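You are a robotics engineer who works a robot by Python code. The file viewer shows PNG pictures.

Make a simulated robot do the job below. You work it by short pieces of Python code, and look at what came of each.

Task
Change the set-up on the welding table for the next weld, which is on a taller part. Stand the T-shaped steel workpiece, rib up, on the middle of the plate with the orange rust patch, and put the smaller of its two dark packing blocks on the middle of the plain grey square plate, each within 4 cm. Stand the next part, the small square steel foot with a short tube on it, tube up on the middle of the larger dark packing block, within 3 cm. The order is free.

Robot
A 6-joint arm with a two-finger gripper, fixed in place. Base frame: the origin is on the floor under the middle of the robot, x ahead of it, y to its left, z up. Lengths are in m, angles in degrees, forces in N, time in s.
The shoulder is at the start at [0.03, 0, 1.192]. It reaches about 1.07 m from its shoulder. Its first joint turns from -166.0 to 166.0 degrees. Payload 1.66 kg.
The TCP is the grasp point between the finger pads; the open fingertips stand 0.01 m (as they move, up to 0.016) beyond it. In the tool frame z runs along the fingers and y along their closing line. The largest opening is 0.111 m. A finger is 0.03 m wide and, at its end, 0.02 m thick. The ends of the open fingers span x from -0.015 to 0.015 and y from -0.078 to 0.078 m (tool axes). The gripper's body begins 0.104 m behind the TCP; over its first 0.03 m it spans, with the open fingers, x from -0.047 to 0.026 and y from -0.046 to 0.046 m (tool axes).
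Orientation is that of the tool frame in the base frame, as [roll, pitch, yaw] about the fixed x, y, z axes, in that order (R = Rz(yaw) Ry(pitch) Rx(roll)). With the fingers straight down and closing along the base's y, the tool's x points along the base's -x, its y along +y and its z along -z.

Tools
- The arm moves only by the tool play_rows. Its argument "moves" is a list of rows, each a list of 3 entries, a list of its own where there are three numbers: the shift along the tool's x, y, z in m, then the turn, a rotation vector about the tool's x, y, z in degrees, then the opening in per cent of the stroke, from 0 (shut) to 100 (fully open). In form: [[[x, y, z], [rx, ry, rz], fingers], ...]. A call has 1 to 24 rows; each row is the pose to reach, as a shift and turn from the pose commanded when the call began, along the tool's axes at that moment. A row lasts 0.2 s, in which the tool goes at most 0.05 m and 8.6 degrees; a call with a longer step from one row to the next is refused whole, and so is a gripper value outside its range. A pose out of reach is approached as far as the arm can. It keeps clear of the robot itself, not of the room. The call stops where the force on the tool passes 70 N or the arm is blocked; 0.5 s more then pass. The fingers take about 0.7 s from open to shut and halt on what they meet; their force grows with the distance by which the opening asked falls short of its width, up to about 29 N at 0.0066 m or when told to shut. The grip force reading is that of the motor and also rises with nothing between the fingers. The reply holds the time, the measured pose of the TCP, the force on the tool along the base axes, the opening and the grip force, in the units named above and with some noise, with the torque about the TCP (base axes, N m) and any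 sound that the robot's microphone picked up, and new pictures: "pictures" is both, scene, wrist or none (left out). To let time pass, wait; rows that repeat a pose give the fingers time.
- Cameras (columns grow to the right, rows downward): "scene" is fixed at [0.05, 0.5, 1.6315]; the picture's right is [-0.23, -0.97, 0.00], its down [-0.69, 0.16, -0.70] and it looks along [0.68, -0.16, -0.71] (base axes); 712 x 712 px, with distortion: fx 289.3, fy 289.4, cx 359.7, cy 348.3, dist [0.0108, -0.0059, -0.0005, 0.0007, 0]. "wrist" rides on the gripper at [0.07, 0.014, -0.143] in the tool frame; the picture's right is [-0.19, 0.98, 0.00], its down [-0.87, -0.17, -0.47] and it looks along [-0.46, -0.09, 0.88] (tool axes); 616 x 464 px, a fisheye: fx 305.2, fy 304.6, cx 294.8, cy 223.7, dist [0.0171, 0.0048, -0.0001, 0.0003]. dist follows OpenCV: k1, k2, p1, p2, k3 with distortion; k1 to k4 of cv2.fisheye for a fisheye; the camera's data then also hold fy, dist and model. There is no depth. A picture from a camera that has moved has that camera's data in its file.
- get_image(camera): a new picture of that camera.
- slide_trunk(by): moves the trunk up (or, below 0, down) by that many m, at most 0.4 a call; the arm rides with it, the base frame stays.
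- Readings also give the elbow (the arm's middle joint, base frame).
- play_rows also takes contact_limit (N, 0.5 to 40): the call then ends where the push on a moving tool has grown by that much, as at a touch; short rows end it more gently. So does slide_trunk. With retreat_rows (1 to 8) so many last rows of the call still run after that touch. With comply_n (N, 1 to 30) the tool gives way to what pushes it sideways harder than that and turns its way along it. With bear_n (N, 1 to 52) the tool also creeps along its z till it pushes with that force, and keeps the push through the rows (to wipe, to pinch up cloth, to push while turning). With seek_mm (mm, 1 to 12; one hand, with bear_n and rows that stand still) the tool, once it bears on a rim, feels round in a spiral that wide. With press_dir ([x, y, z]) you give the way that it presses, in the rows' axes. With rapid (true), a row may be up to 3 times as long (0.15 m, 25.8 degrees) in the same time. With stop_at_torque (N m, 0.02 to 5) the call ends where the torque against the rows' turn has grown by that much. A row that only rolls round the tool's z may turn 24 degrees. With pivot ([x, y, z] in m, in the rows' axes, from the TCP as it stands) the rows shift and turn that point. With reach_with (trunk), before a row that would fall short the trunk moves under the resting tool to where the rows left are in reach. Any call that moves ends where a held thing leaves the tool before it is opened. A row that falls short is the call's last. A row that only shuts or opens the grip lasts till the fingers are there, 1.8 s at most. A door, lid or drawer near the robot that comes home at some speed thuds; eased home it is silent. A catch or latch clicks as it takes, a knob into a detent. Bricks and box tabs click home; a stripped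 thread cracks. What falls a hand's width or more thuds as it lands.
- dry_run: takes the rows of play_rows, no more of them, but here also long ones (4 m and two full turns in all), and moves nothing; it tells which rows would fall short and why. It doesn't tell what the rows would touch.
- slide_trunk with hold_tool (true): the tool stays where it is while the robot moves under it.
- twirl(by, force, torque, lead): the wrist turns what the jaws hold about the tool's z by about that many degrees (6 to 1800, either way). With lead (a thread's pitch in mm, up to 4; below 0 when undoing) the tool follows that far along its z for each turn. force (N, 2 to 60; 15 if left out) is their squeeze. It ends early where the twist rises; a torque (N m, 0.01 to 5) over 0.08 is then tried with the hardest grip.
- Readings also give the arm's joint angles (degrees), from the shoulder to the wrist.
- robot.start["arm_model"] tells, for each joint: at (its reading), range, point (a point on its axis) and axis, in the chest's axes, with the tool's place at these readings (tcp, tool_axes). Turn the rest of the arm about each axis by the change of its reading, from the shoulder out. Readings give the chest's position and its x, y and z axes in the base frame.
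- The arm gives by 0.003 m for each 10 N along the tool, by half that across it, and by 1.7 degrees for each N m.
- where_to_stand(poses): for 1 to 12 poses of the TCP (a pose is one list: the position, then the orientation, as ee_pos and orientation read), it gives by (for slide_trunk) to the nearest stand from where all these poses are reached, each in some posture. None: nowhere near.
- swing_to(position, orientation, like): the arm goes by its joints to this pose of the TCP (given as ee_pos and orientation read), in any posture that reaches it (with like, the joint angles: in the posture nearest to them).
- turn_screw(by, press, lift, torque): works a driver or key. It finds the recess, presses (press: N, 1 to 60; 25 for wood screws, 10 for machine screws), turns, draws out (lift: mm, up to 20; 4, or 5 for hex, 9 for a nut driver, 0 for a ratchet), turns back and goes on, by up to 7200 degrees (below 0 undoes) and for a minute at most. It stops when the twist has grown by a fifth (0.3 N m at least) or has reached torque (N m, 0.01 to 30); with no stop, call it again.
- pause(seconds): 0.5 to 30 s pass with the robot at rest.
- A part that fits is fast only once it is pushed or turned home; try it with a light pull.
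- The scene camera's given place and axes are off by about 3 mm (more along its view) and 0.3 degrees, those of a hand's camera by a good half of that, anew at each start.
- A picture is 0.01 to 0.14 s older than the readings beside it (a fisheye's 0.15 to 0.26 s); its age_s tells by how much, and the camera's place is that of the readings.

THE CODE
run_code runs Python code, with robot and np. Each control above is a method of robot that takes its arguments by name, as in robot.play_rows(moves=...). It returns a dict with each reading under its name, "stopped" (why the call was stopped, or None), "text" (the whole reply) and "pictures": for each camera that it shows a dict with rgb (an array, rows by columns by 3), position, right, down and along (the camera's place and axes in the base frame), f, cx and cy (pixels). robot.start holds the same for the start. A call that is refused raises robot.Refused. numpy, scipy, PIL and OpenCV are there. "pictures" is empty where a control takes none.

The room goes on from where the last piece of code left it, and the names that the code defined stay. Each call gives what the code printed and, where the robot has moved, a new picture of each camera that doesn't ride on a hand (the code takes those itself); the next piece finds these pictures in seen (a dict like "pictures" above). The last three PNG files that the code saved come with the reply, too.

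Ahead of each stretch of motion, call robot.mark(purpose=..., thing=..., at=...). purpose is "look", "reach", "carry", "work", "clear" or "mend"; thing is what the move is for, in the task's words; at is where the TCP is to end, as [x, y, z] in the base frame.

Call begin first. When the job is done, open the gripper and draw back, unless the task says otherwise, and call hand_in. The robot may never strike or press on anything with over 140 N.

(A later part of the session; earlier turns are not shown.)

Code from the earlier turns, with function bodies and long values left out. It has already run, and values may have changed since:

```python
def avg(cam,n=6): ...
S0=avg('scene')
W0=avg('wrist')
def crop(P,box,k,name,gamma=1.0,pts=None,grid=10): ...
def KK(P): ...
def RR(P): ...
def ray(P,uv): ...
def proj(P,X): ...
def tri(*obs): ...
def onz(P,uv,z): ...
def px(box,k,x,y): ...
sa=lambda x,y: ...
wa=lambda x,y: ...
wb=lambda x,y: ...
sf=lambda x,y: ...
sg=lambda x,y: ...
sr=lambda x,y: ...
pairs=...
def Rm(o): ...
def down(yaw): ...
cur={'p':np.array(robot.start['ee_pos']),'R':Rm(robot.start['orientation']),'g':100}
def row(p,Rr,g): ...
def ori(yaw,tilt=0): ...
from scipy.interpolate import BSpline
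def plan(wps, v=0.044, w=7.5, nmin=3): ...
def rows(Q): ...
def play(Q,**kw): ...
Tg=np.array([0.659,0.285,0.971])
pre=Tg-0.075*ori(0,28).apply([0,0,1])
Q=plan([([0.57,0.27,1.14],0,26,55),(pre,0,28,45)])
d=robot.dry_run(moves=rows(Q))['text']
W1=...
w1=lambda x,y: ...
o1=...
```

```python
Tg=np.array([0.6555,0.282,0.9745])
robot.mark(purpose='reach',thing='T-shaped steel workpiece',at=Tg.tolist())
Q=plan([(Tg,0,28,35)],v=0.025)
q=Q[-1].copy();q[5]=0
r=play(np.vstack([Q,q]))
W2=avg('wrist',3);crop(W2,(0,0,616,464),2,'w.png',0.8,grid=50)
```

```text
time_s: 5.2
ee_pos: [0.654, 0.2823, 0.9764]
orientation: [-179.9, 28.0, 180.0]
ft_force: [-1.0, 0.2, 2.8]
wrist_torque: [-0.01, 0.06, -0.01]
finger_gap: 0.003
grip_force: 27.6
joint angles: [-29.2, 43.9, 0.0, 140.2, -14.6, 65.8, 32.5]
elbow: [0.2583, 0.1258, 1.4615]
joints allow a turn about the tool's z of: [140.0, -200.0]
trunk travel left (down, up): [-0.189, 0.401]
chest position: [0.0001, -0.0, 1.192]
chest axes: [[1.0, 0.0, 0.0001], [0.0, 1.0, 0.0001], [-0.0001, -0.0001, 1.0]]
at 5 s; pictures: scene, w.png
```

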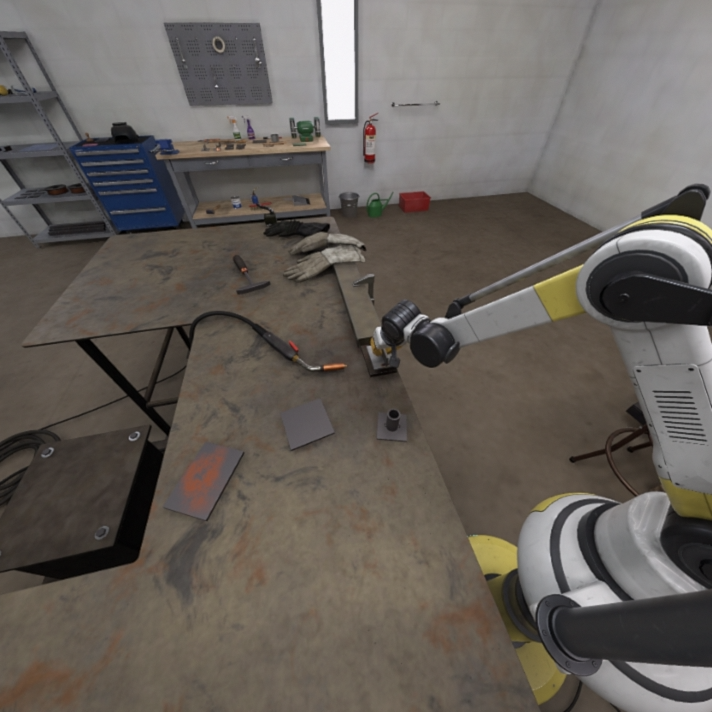

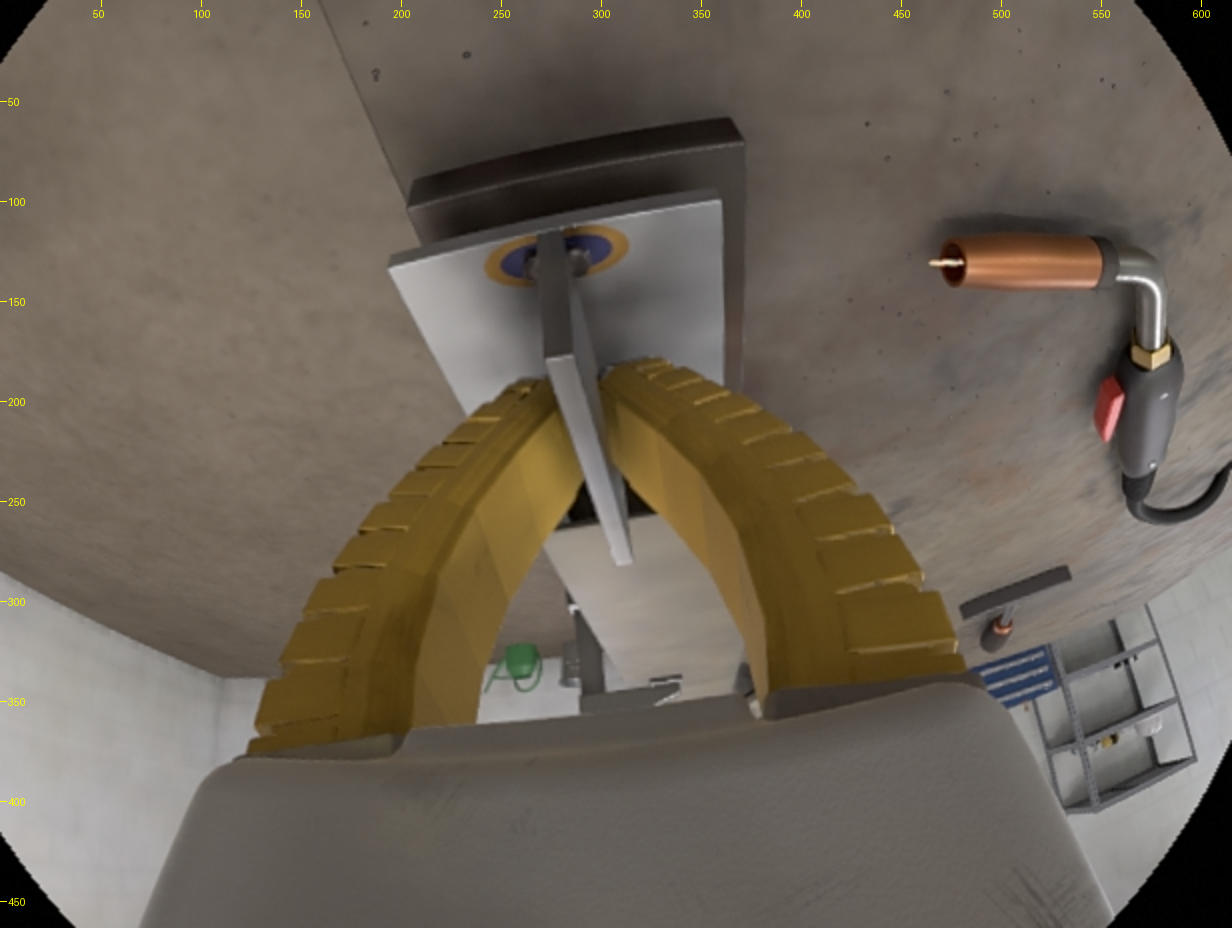

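```python
Tp=np.array([0.391,0.797,0.949])
Q=plan([([0.650,0.282,1.075],0,28,0),([0.56,0.56,1.07],32,28,0),([0.395,0.79,1.05],63,28,0),([0.391,0.797,0.99],63,28,0)],v=0.04)
print(len(Q),Q);d=robot.dry_run(moves=rows(Q))['text'];print(d)
if 'every row' in d:
    robot.mark(purpose='carry',thing='T-shaped steel workpiece',at=Tp.tolist())
    r=play(Q)
    W3=avg('wrist',4);crop(W3,(0,0,616,464),2,'w.png',0.8,grid=50)
    S3=avg('scene');crop(S3,(345,320,415,390),14,'a.png',0.55)
```

```text
19 [[ 0.6548  0.2824  0.9847  0.0439 28.      0.    ]
 [ 0.652   0.287   1.009   0.5783 28.      0.    ]
 [ 0.6436  0.3073  1.0415  2.9085 28.      0.    ]
 [ 0.6321  0.3394  1.0611  6.6031 28.      0.    ]
 [ 0.6198  0.3758  1.0701 10.7983 28.      0.    ]
 [ 0.6075  0.4133  1.0726 15.1166 28.      0.    ]
 [ 0.5948  0.4508  1.0719 19.4592 28.      0.    ]
 [ 0.5807  0.4878  1.0708 23.8224 28.      0.    ]
 [ 0.565   0.5241  1.0695 28.1995 28.      0.    ]
 [ 0.5477  0.5597  1.0678 32.5826 28.      0.    ]
 [ 0.529   0.5945  1.0659 36.9633 28.      0.    ]
 [ 0.5087  0.6284  1.0637 41.3331 28.      0.    ]
 [ 0.487   0.6615  1.0611 45.6831 28.      0.    ]
 [ 0.4642  0.6936  1.058  50.0006 28.      0.    ]
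 [ 0.4414  0.7254  1.052  54.2366 28.      0.    ]
 [ 0.4193  0.7564  1.041  58.2753 28.      0.    ]
 [ 0.3999  0.7838  1.0206 61.6935 28.      0.    ]
 [ 0.3923  0.795   1.     62.8849 28.      0.    ]
 [ 0.391   0.797   0.99   63.     28.      0.    ]]
every row is in reach
time_s: 9.6
ee_pos: [0.3901, 0.7961, 0.9889]
orientation: [-179.8, 27.9, -116.8]
ft_force: [0.1, -0.1, -5.6]
wrist_torque: [0.03, -0.01, 0.02]
finger_gap: 0.0003
grip_force: 26.9
joint angles: [-66.1, 65.3, 0.0, 113.5, -1.8, 62.1, 3.5]
elbow: [0.1699, 0.3129, 1.3468]
joints allow a turn about the tool's z of: [170.0, -170.0]
trunk travel left (down, up): [-0.189, 0.401]
chest position: [0.0005, 0.0005, 1.192]
chest axes: [[1.0, 0.0, -0.0002], [0.0, 1.0, -0.0004], [0.0002, 0.0004, 1.0]]
at 10 s; pictures: scene, w.png, a.png
```

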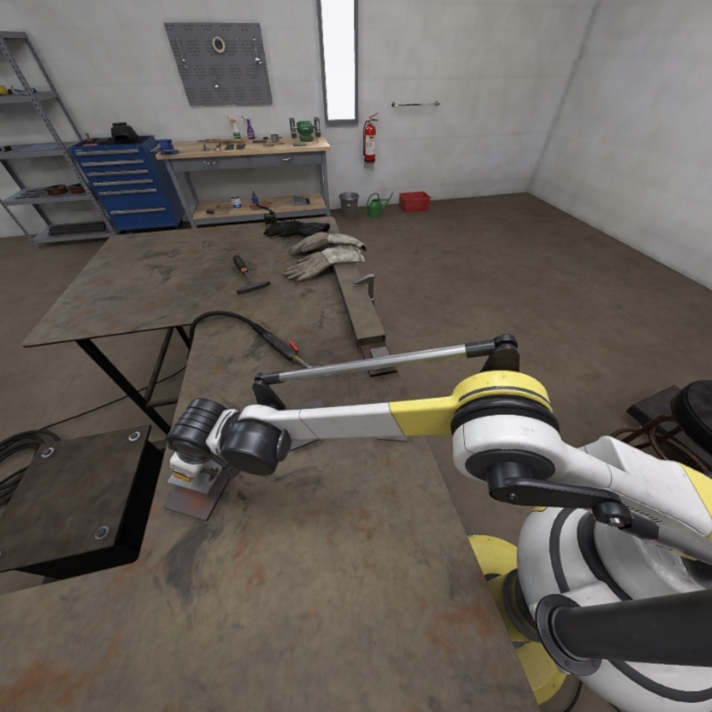

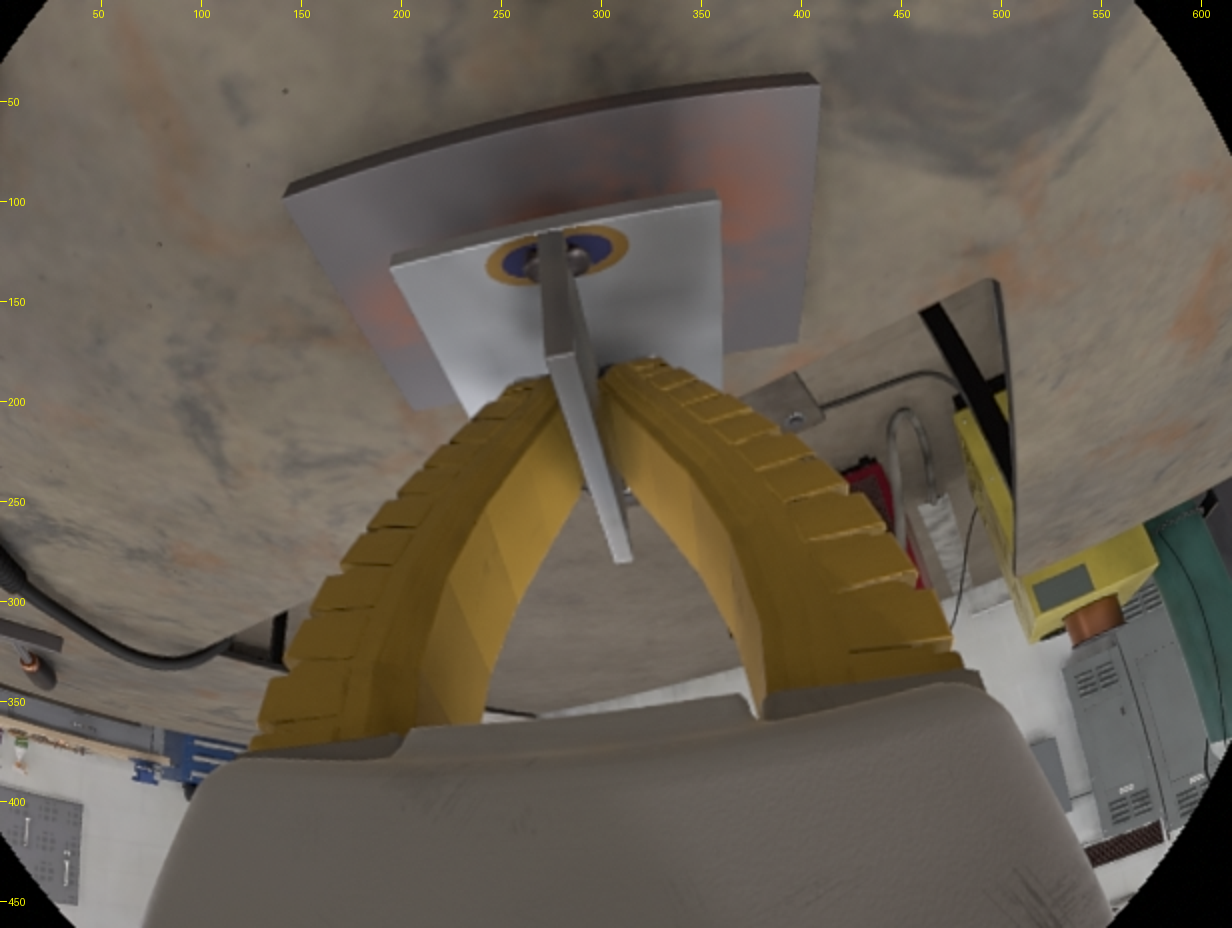

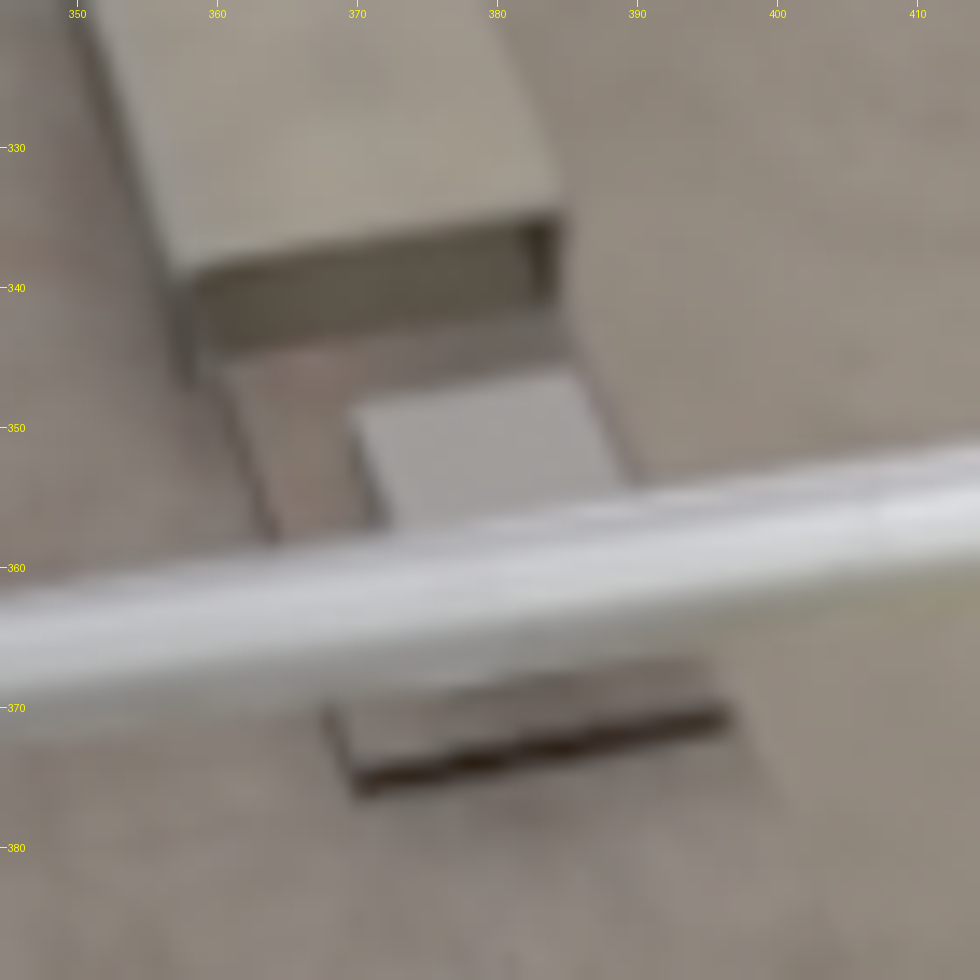

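```python
wf=lambda x,y:px((0,0),2,x,y)
cs=[(412,409),(283,198),(820,84),(798,342)]
for c,s_ in zip(cs,[(518,62),(888,168),(511,850),(80,718)]): print(tri((W3,wf(*c)),(S0,sr(*s_))))
R2=np.array([onz(W3,wf(*c),0.918) for c in cs]);print(R2,R2.mean(0),np.linalg.norm(R2[1]-R2[2]))
c=R2.mean(0)
if np.linalg.norm(c[:2]-Tp[:2])<0.012:
    Tp=np.array([c[0],c[1],0.949])
    robot.mark(purpose='carry',thing='T-shaped steel workpiece',at=Tp.tolist())
    Q=np.array([[*(cur['p'][:2]+(c[:2]-cur['p'][:2])*min(1,(i+1)/4)),z,63,28,0] for i,z in enumerate([0.985,0.980,0.975,0.970,0.965,0.960,0.956,0.953,0.951,0.949,0.947,0.945])])
    r=play(Q,contact_limit=6)
```

```text
(array([0.494 , 0.8131, 0.9157]), [0.0012, 0.0012])
(array([0.4389, 0.7135, 0.9206]), [0.001, 0.001])
(array([0.2951, 0.782 , 0.9292]), [0.0011, 0.0011])
(array([0.3442, 0.8802, 0.9259]), [0.0018, 0.0018])
[[0.4909 0.8124 0.918 ]
 [0.4399 0.7132 0.918 ]
 [0.2929 0.7874 0.918 ]
 [0.3438 0.8881 0.918 ]] [0.3919 0.8002 0.918 ] 0.16464412420482855
time_s: 12.0
ee_pos: [0.3911, 0.801, 0.9544]
orientation: [-179.8, 28.1, -117.0]
ft_force: [0.3, 0.5, -4.3]
wrist_torque: [0.02, -0.02, 0.01]
finger_gap: 0.0009
grip_force: 27.3
joint angles: [-66.2, 69.1, 0.0, 115.7, -1.9, 62.0, 3.7]
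elbow: [0.1707, 0.3194, 1.3258]
joints allow a turn about the tool's z of: [160.0, -170.0]
trunk travel left (down, up): [-0.189, 0.401]
chest position: [0.0004, 0.0004, 1.192]
chest axes: [[1.0, 0.0, -0.0001], [0.0, 1.0, -0.0003], [0.0001, 0.0003, 1.0]]
stopped in row 10: the force on the tool changed by as much as was asked; the commanded pose now lies on the row's line, as far along as the tool got
at 12 s; pictures: scene
```

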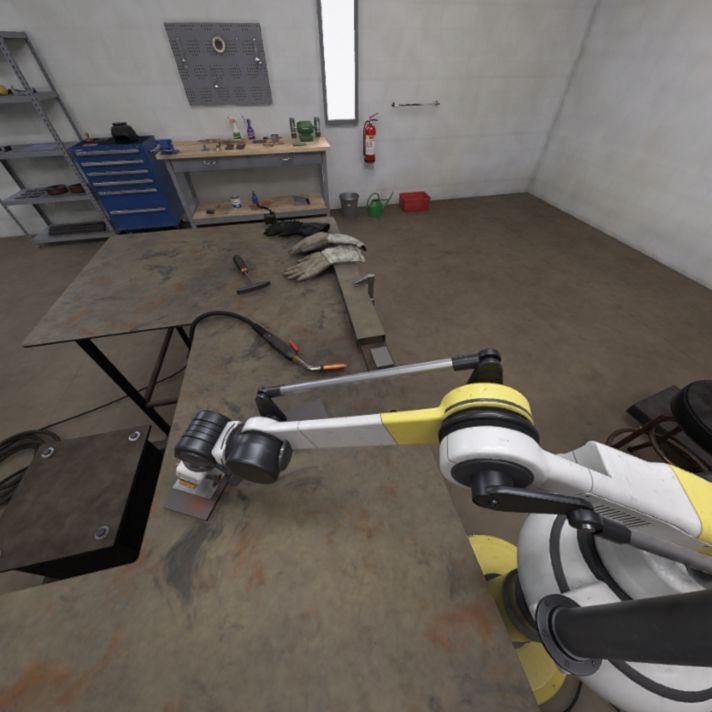

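```python
W4=avg('wrist',3);crop(W4,(0,0,616,464),2,'w.png',0.8,grid=50)
S4=avg('scene');crop(S4,(345,320,415,390),14,'a.png',0.55)
```

```text
at 12 s; pictures: w.png, a.png
```

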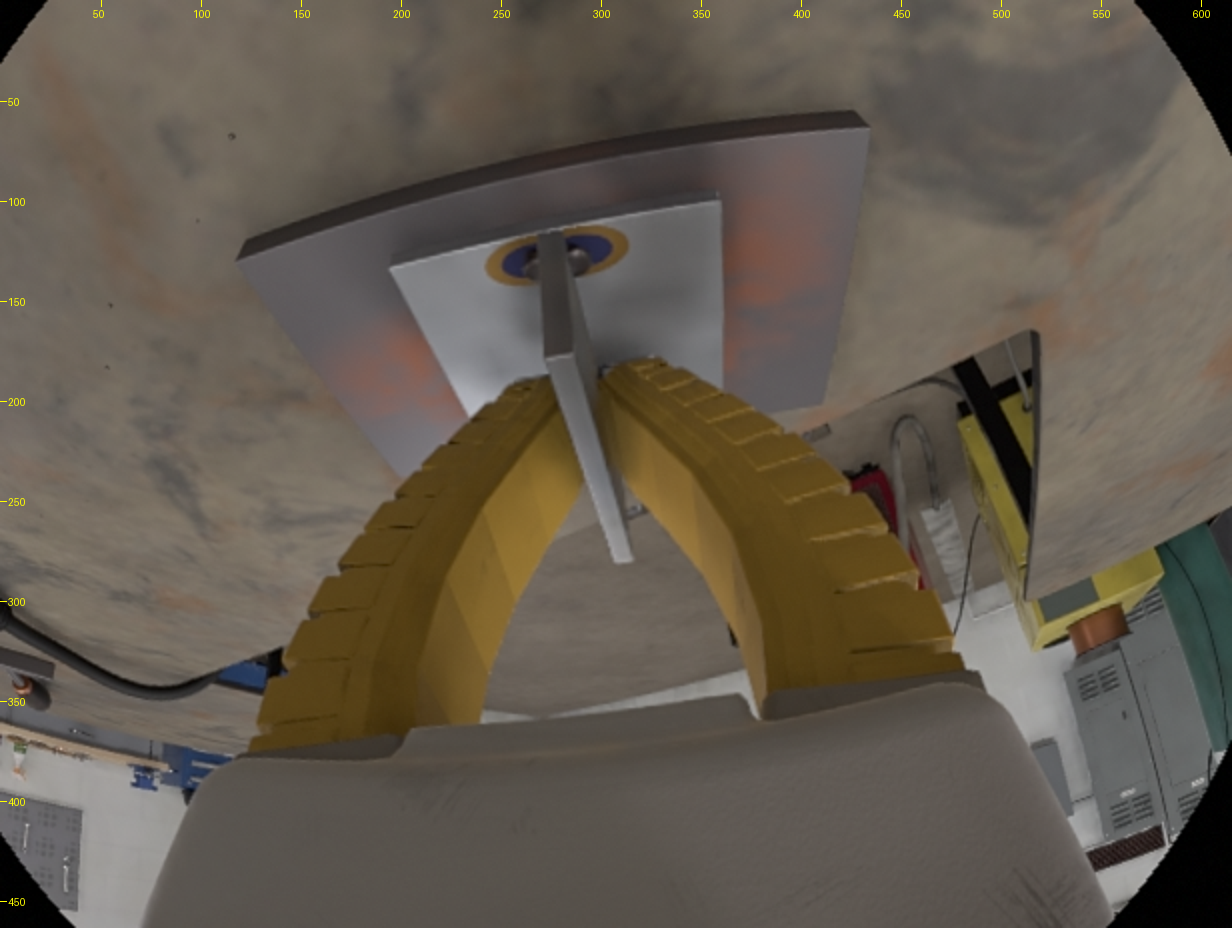

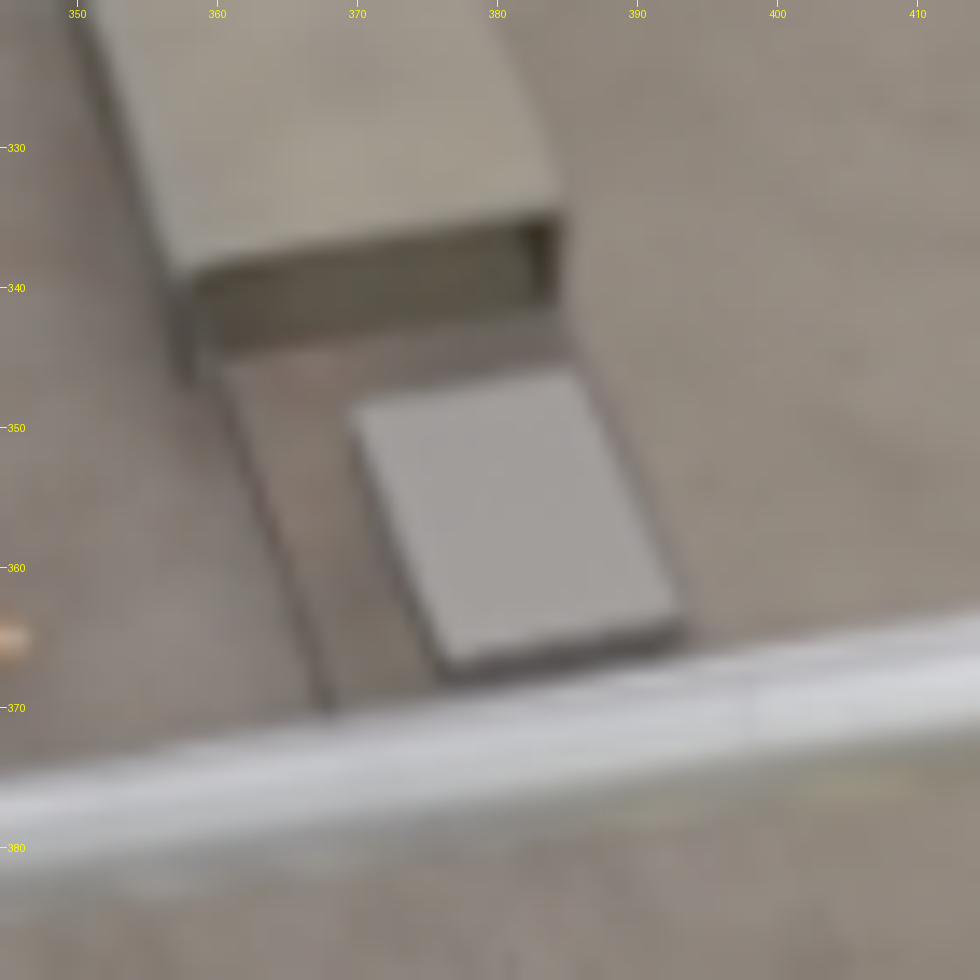

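```python
off=np.array([0.656,0.282,0.949])-np.mean([onz(S0,pairs[n][0],0.949) for n in ['T near-left','T near-right','T far-left','T far-right']],0);print('off',off)
sb=[(352,408),(573,369),(686,617),(448,662)]
B=np.array([onz(S4,sa(*p),0.944) for p in sb])+off;print(B,B.mean(0))
Bc=B.mean(0)
p0=cur['p'].copy()
robot.mark(purpose='clear',thing='T-shaped steel workpiece',at=[0.39,0.75,1.04])
r=play(np.array([[p0[0],p0[1],p0[2]-0.001,63,28,0],[p0[0],p0[1],p0[2]-0.001,63,28,35]]))
Q=plan([(p0+[-0.022,-0.044,0.10],63,28,35),([0.53,0.52,1.06],25,10,70),([Bc[0]-0.01,Bc[1]+0.01,1.04],0,0,80),([Bc[0],Bc[1],0.995],0,0,80)])
print(len(Q),Q);d=robot.dry_run(moves=rows(Q))['text'];print(d)
if 'every row' in d:
    robot.mark(purpose='reach',thing='smaller dark packing block',at=[float(Bc[0]),float(Bc[1]),0.943])
    r=play(Q)
    W5=avg('wrist',4);crop(W5,(0,0,616,464),2,'w.png',0.8,grid=50)
    S5=avg('scene');crop(S5,(155,435,255,530),10,'a.png',0.8)
```

```text
off [-0.0043 -0.0028  0.    ]
[[0.6958 0.3122 0.944 ]
 [0.6965 0.2572 0.944 ]
 [0.6145 0.2551 0.944 ]
 [0.6137 0.3112 0.944 ]] [0.6551 0.2839 0.944 ]
time_s: 12.9
ee_pos: [0.3912, 0.7999, 0.9537]
orientation: [-179.8, 28.1, -117.0]
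ft_force: [-0.1, -0.1, 0.0]
wrist_torque: [0.01, 0.03, -0.01]
finger_gap: 0.0396
grip_force: 2.2
joint angles: [-66.2, 69.3, 0.0, 115.8, -1.9, 62.1, 3.7]
elbow: [0.1734, 0.3197, 1.3224]
joints allow a turn about the tool's z of: [170.0, -170.0]
trunk travel left (down, up): [-0.189, 0.401]
chest position: [0.0003, 0.0001, 1.192]
chest axes: [[1.0, 0.0, 0.0], [0.0, 1.0, 0.0], [0.0, 0.0, 1.0]]
17 [[ 0.3891  0.7963  0.9635 62.9495 27.9761 35.0465]
 [ 0.3865  0.7823  0.9872 62.359  27.6964 35.5904]
 [ 0.3901  0.753   1.0192 59.8655 26.5152 37.887 ]
 [ 0.4033  0.7175  1.041  55.6571 24.5218 41.7632]
 [ 0.423   0.6802  1.0527 50.4415 22.0513 46.567 ]
 [ 0.4463  0.6433  1.057  44.7706 19.365  51.7902]
 [ 0.4707  0.6069  1.0577 39.0298 16.6622 56.9611]
 [ 0.4944  0.57    1.0577 33.4933 14.1011 61.6258]
 [ 0.5175  0.5327  1.0571 28.1797 11.6936 65.7457]
 [ 0.5398  0.4949  1.0558 23.1057  9.4504 69.2859]
 [ 0.5612  0.4568  1.0538 18.2891  7.3828 72.2091]
 [ 0.5818  0.4181  1.051  13.7492  5.5031 74.4762]
 [ 0.6017  0.3793  1.0468  9.4575  3.783  76.217 ]
 [ 0.6217  0.3411  1.0389  5.3455  2.1382 77.8618]
 [ 0.6413  0.3052  1.0234  1.6907  0.6763 79.3237]
 [ 0.6521  0.2878  1.0052  0.177   0.0708 79.9292]
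 [ 0.6551  0.2839  0.995   0.      0.     80.    ]]
every row is in reach
time_s: 16.9
ee_pos: [0.657, 0.2818, 0.9936]
orientation: [-179.9, -0.1, 179.9]
ft_force: [0.3, -0.1, 0.0]
wrist_torque: [0.0, 0.01, -0.01]
finger_gap: 0.0886
grip_force: 0.3
joint angles: [-24.3, 51.4, 0.0, 121.7, -0.1, 90.0, 24.3]
elbow: [0.2985, 0.1187, 1.4244]
joints allow a turn about the tool's z of: [140.0, -190.0]
trunk travel left (down, up): [-0.189, 0.401]
chest position: [0.0005, 0.0001, 1.192]
chest axes: [[1.0, 0.0, -0.0002], [0.0, 1.0, 0.0], [0.0002, 0.0, 1.0]]
at 17 s; pictures: scene, w.png, a.png
```

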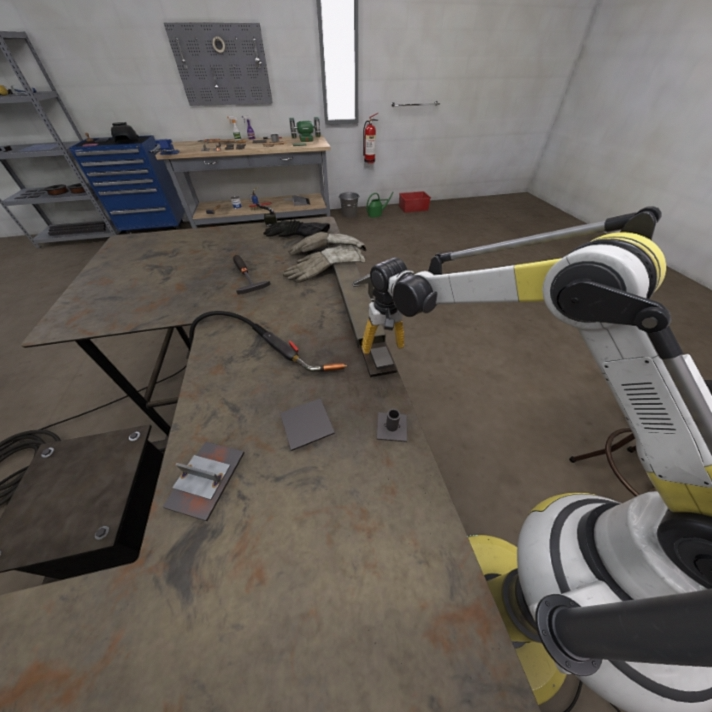

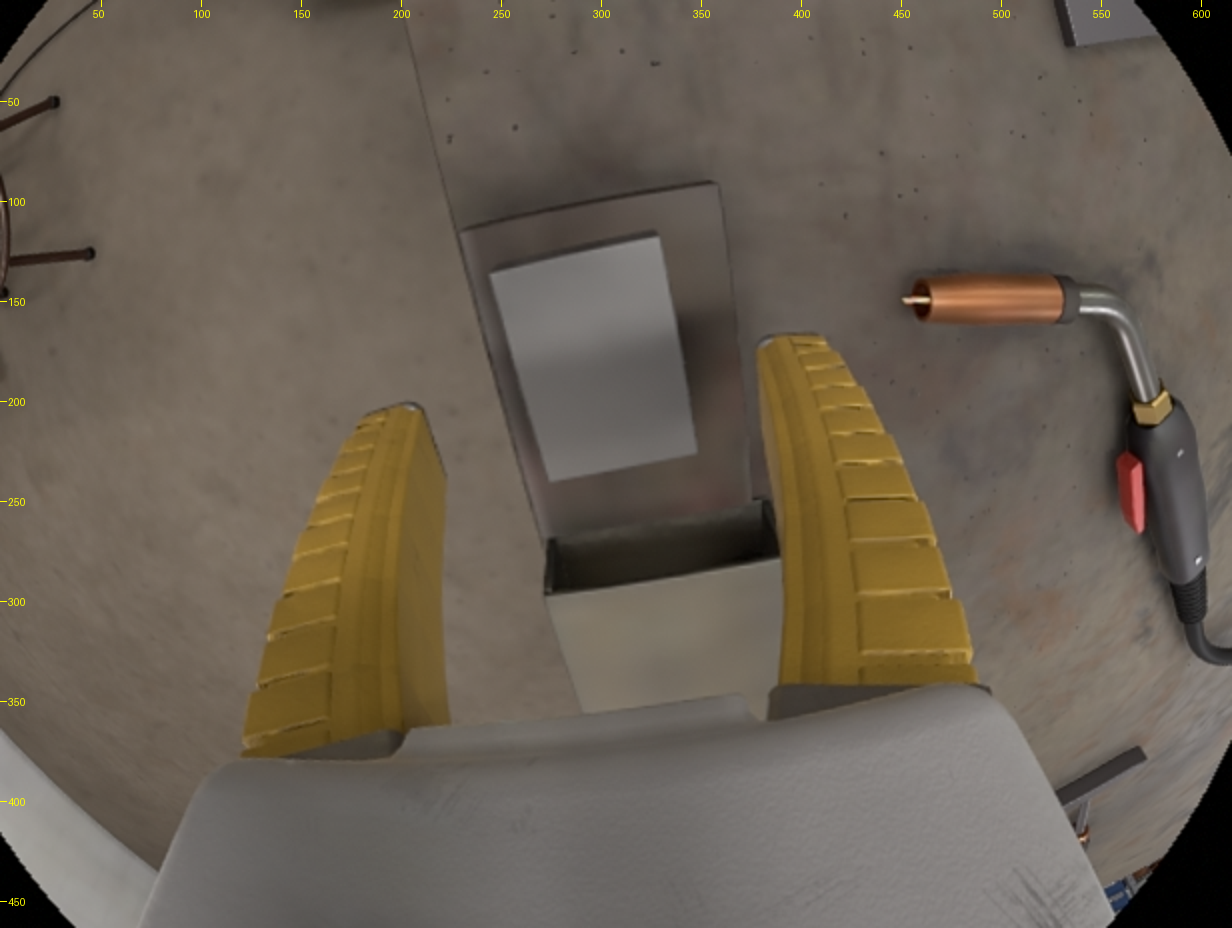

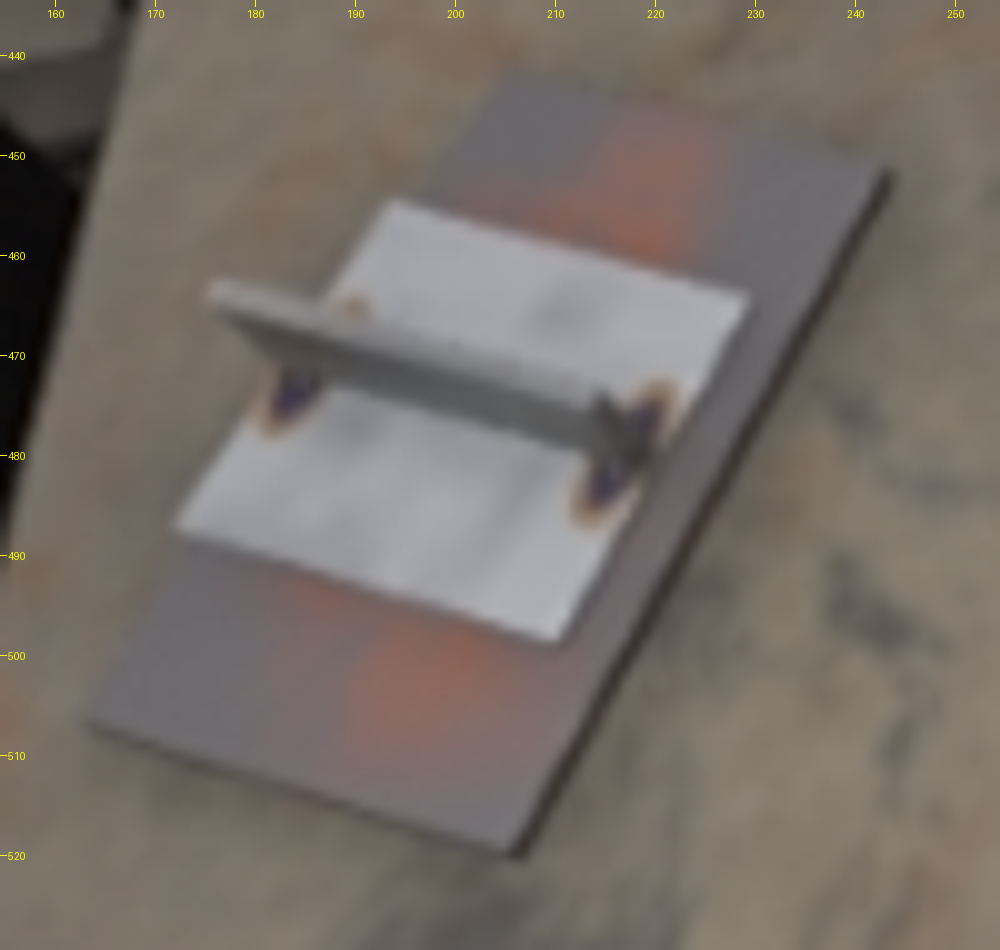

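```python
wbp=[(698,452),(550,482),(490,273),(658,236)]
for a,b in zip(sb,wbp): print(tri((S4,sa(*a)),(W5,wf(*b))))
B2=np.array([onz(W5,wf(*p),0.944) for p in wbp]);print(B2,B2.mean(0))
for n,p,p2 in [('big near-left top',(719,183),(745,142)),('big near-right top',(461,232),(408,210))]:
    print(n,tri((W0,pairs[n][1]),(W1,o1[n]),(W2,wf(*p2)),(W5,wf(*p))))
L=np.array([onz(W5,wf(*p),0.924) for p in [(719,183),(461,232),(548,539),(752,501)]]);print(L,L.mean(0))
crop(S5,(345,320,415,390),14,'a.png',0.55)
crop(W5,(215,80,400,300),5,'w.png',0.8)
```

```text
(array([0.6959, 0.315 , 0.9468]), [0.0015, 0.0015])
(array([0.6963, 0.2607, 0.9483]), [0.0009, 0.0009])
(array([0.6193, 0.2573, 0.9434]), [0.0005, 0.0005])
(array([0.6184, 0.3125, 0.9425]), [0.0013, 0.0013])
[[0.6962 0.3142 0.944 ]
 [0.6984 0.2591 0.944 ]
 [0.6191 0.2569 0.944 ]
 [0.6176 0.3112 0.944 ]] [0.6578 0.2854 0.944 ]
big near-left top (array([0.6053, 0.3358, 0.9246]), [0.002, 0.0002, 0.0018, 0.0007])
big near-right top (array([0.6052, 0.245 , 0.9253]), [0.0026, 0.0007, 0.002, 0.0016])
[[0.6056 0.3365 0.924 ]
 [0.6058 0.2463 0.924 ]
 [0.7381 0.2479 0.924 ]
 [0.7356 0.3366 0.924 ]] [0.6713 0.2918 0.924 ]
at 17 s; pictures: a.png, w.png
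```

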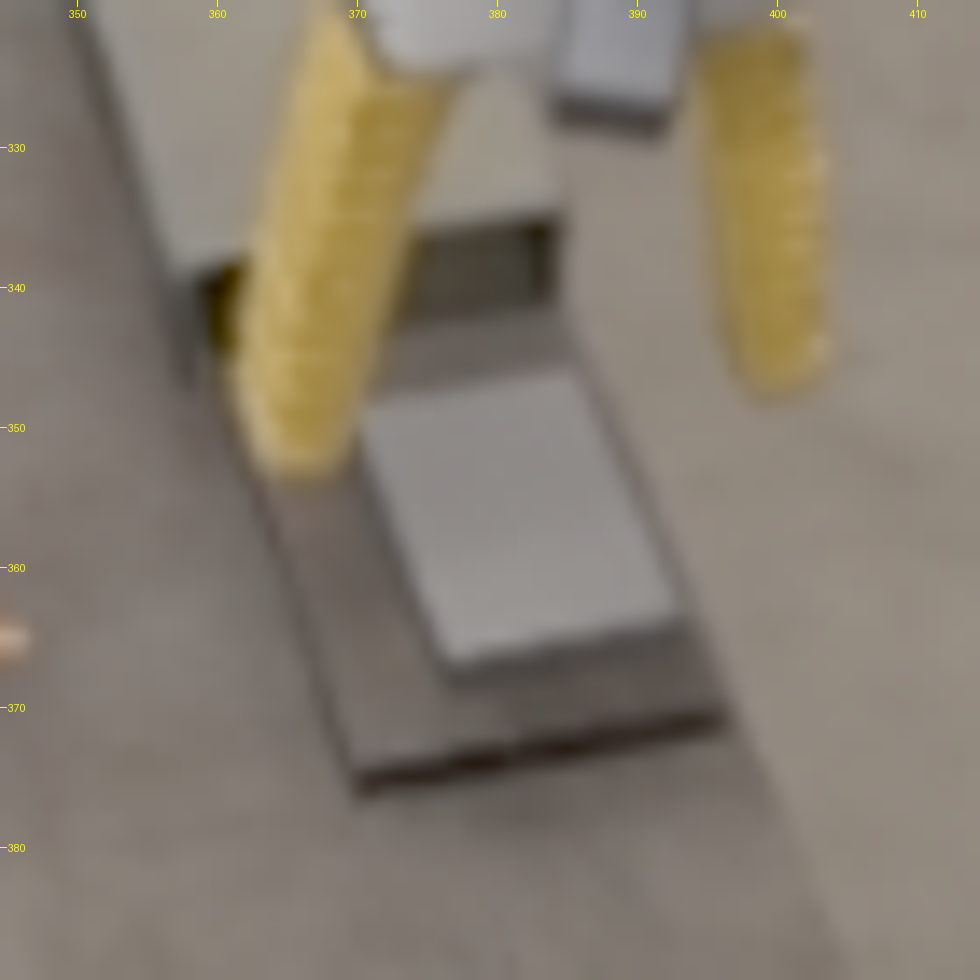

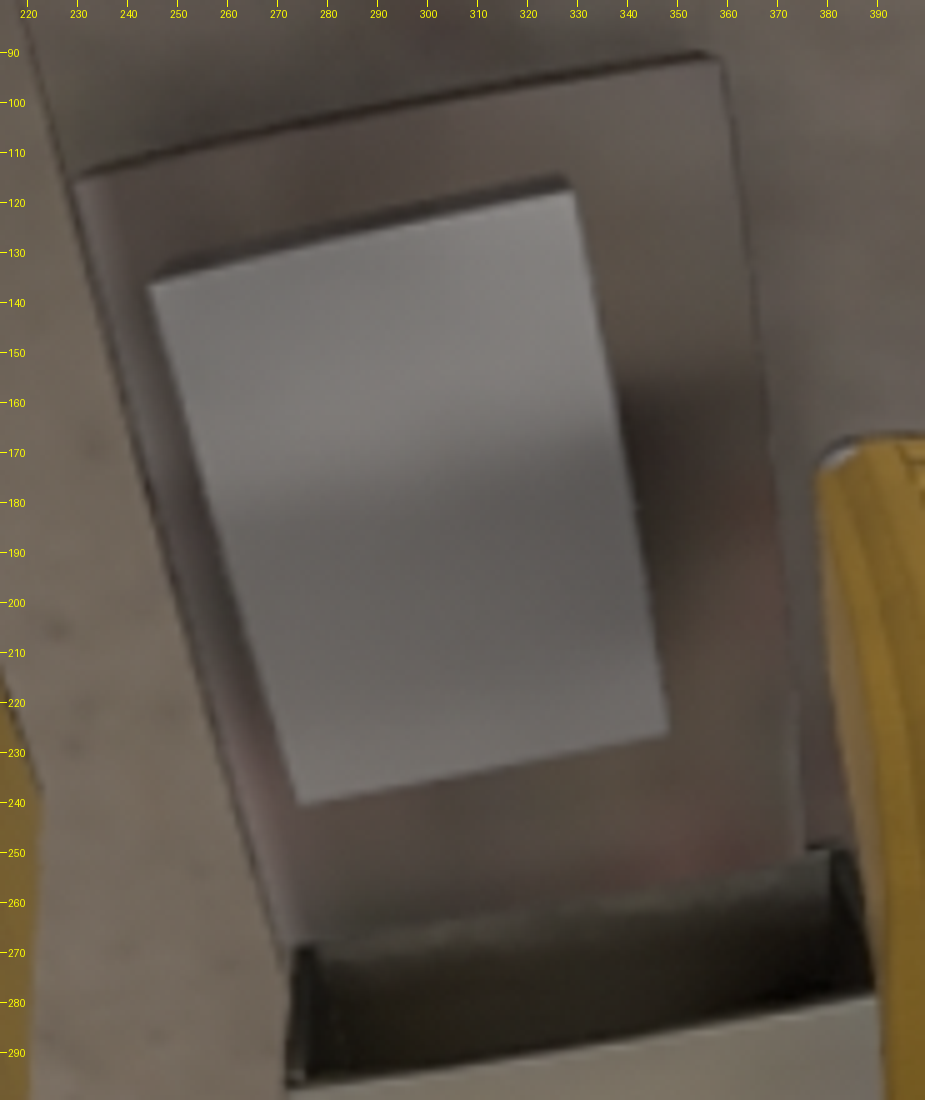

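```python
cur['p']=np.array([0.6567,0.2822,0.9939])
Bg=np.array([0.658,0.2848,0.9425])
robot.mark(purpose='reach',thing='smaller dark packing block',at=Bg.tolist())
Q=plan([(Bg,1.5,0,72)],v=0.02)
q=Q[-1].copy();q[5]=0
r=play(np.vstack([Q,q]))
W6=avg('wrist',3);crop(W6,(0,0,616,464),2,'w.png',0.8,grid=50)
S6=avg('scene');crop(S6,(345,320,415,390),14,'a.png',0.55)
```

```text
time_s: 19.3
ee_pos: [0.6564, 0.2846, 0.9478]
orientation: [179.9, 0.1, -178.4]
ft_force: [0.0, -3.0, 8.9]
wrist_torque: [-0.04, -0.01, -0.03]
finger_gap: 0.0543
grip_force: 29.1
joint angles: [-24.4, 55.9, 0.0, 126.3, 0.1, 89.9, 22.9]
elbow: [0.3132, 0.1287, 1.3991]
joints allow a turn about the tool's z of: [150.0, -190.0]
trunk travel left (down, up): [-0.189, 0.401]
chest position: [-0.0004, 0.0001, 1.1927]
chest axes: [[1.0, 0.0, 0.0005], [0.0, 1.0, 0.0004], [-0.0005, -0.0004, 1.0]]
at 19 s; pictures: scene, w.png, a.png
```

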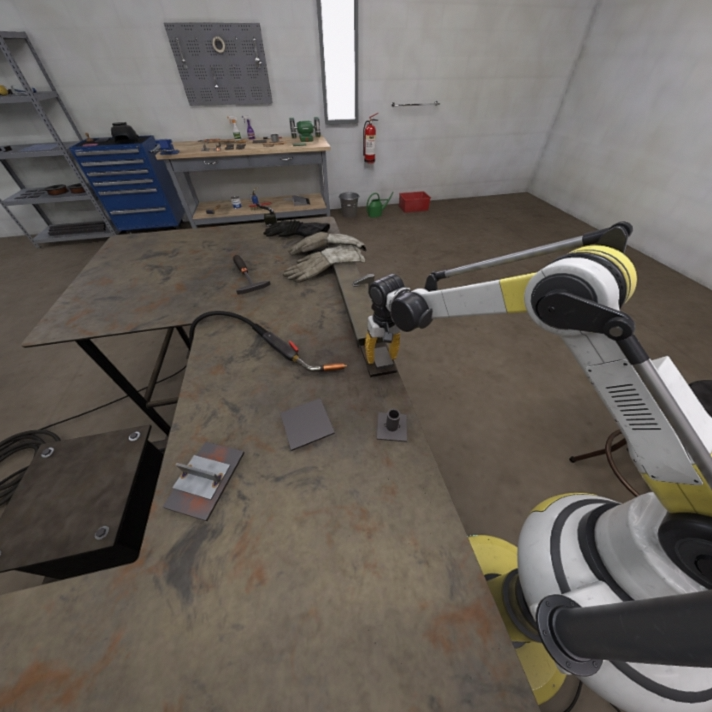

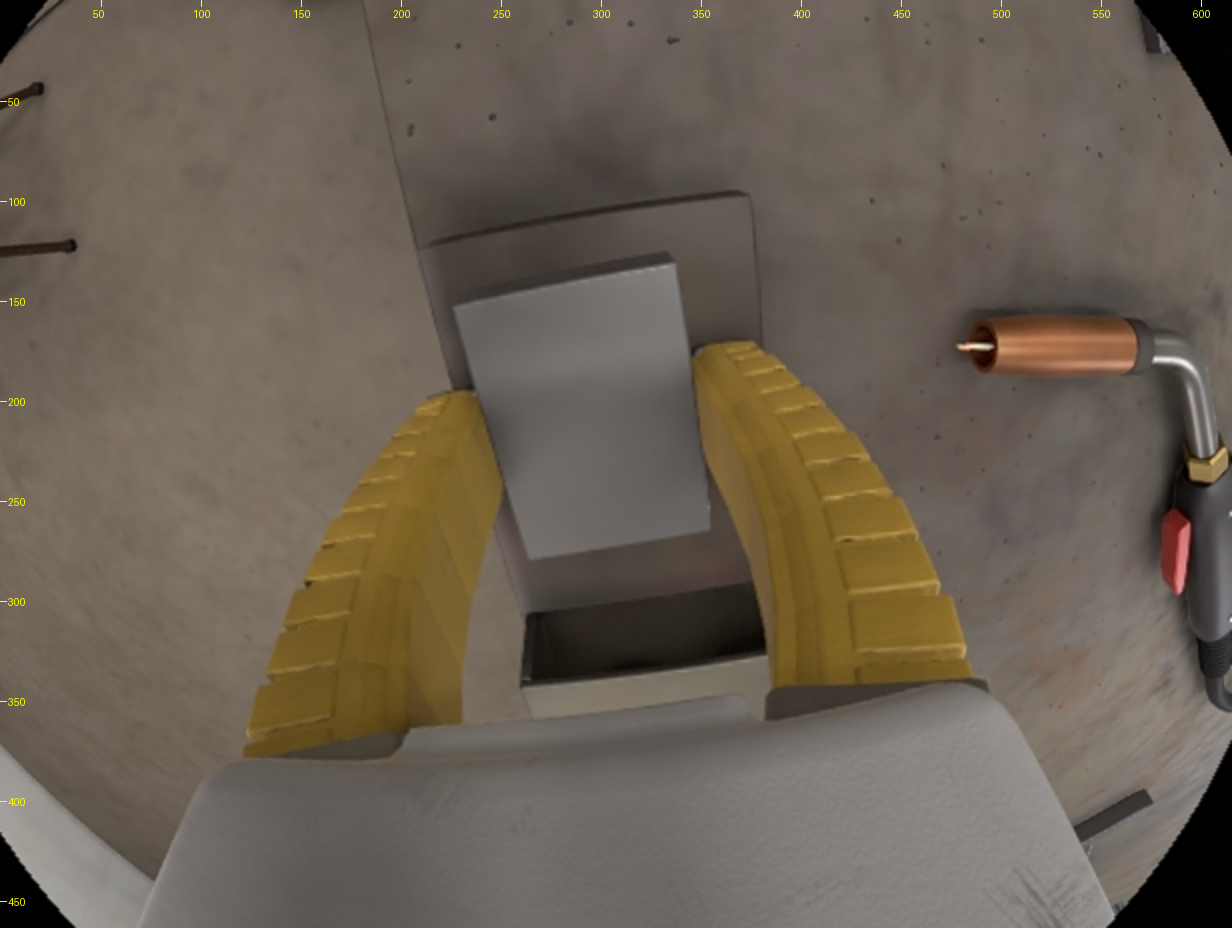

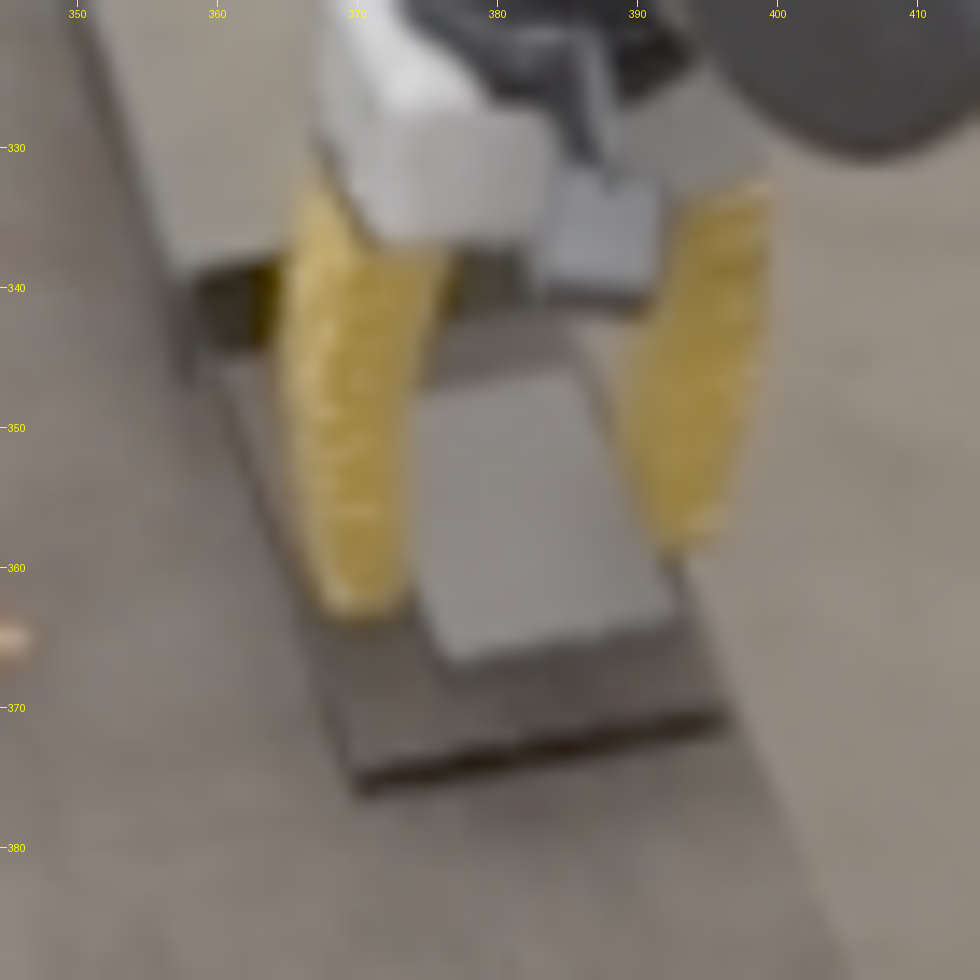

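```python
w6=[(711,528),(530,559),(453,307),(676,263)]
for a,b in zip(wbp,w6): print(tri((W5,wf(*a)),(W6,wf(*b))))
Gp=np.array([0.487,0.548,0.941])
robot.mark(purpose='carry',thing='smaller dark packing block',at=Gp.tolist())
r=play(np.array([[0.658,0.2848,z,1.5,0,0] for z in (0.947,0.954,0.962,0.968)]))
W7=avg('wrist',2);crop(W7,(0,0,616,464),2,'a.png',0.8,grid=50)
if r['finger_gap']>0.048 and -8<r['ft_force'][2]<-2:
    Q=plan([([0.65,0.29,1.03],2,0,0),([0.495,0.54,1.03],11,0,0),([Gp[0],Gp[1],0.975],11,0,0)],v=0.036)
    print(len(Q),Q);d=robot.dry_run(moves=rows(Q))['text'];print(d)
    if 'every row' in d:
        r=play(Q)
        W8=avg('wrist',3);crop(W8,(0,0,616,464),2,'w.png',0.8,grid=50)
```

```text
(array([0.7004, 0.3152, 0.9365]), [0.0003, 0.0003])
(array([0.7031, 0.2575, 0.9359]), [0.0, 0.0])
(array([0.6203, 0.2547, 0.9346]), [0.0005, 0.0005])
(array([0.6185, 0.3126, 0.9353]), [0.0008, 0.0008])
time_s: 20.5
ee_pos: [0.6577, 0.2869, 0.9691]
orientation: [179.8, 0.1, -178.4]
ft_force: [-0.3, 0.3, -5.5]
wrist_torque: [0.0, -0.02, -0.01]
finger_gap: 0.0533
grip_force: 28.0
joint angles: [-24.5, 53.9, 0.0, 124.1, 0.1, 89.9, 23.0]
elbow: [0.3042, 0.1268, 1.4117]
joints allow a turn about the tool's z of: [150.0, -190.0]
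trunk travel left (down, up): [-0.189, 0.401]
chest position: [-0.0002, 0.0004, 1.1917]
chest axes: [[1.0, 0.0, -0.0004], [0.0, 1.0, -0.0002], [0.0004, 0.0002, 1.0]]
13 [[ 0.6565  0.2861  0.9764  1.59    0.      0.    ]
 [ 0.65    0.2944  0.9944  1.9775  0.      0.    ]
 [ 0.6346  0.317   1.013   2.8851  0.      0.    ]
 [ 0.6173  0.3437  1.0228  3.8959  0.      0.    ]
 [ 0.5996  0.3715  1.0277  4.9234  0.      0.    ]
 [ 0.582   0.3997  1.0298  5.9495  0.      0.    ]
 [ 0.5644  0.4281  1.0298  6.9698  0.      0.    ]
 [ 0.5468  0.4563  1.0282  7.9789  0.      0.    ]
 [ 0.5292  0.4844  1.0241  8.966   0.      0.    ]
 [ 0.5118  0.5116  1.0159  9.9036  0.      0.    ]
 [ 0.4959  0.5359  0.9999 10.6946  0.      0.    ]
 [ 0.4887  0.546   0.9832 10.9727  0.      0.    ]
 [ 0.487   0.548   0.975  11.      0.      0.    ]]
every row is in reach
time_s: 22.6
ee_pos: [0.557, 0.4371, 1.0319]
orientation: [179.8, 0.0, -172.4]
ft_force: [-0.2, 0.4, 0.6]
wrist_torque: [0.0, 0.0, -0.02]
finger_gap: 0.0
grip_force: 19.6
joint angles: [-39.5, 48.1, 0.0, 117.6, 0.1, 90.0, 32.1]
elbow: [0.2469, 0.1765, 1.4414]
joints allow a turn about the tool's z of: [140.0, -200.0]
trunk travel left (down, up): [-0.189, 0.401]
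chest position: [-0.0005, 0.0006, 1.1919]
chest axes: [[1.0, 0.0001, 0.0001], [-0.0001, 1.0, 0.0], [-0.0001, 0.0, 1.0]]
heard: thud
stopped in row 8: the held thing left the tool; the commanded pose is now the measured one
at 23 s; pictures: scene, a.png, w.png
```

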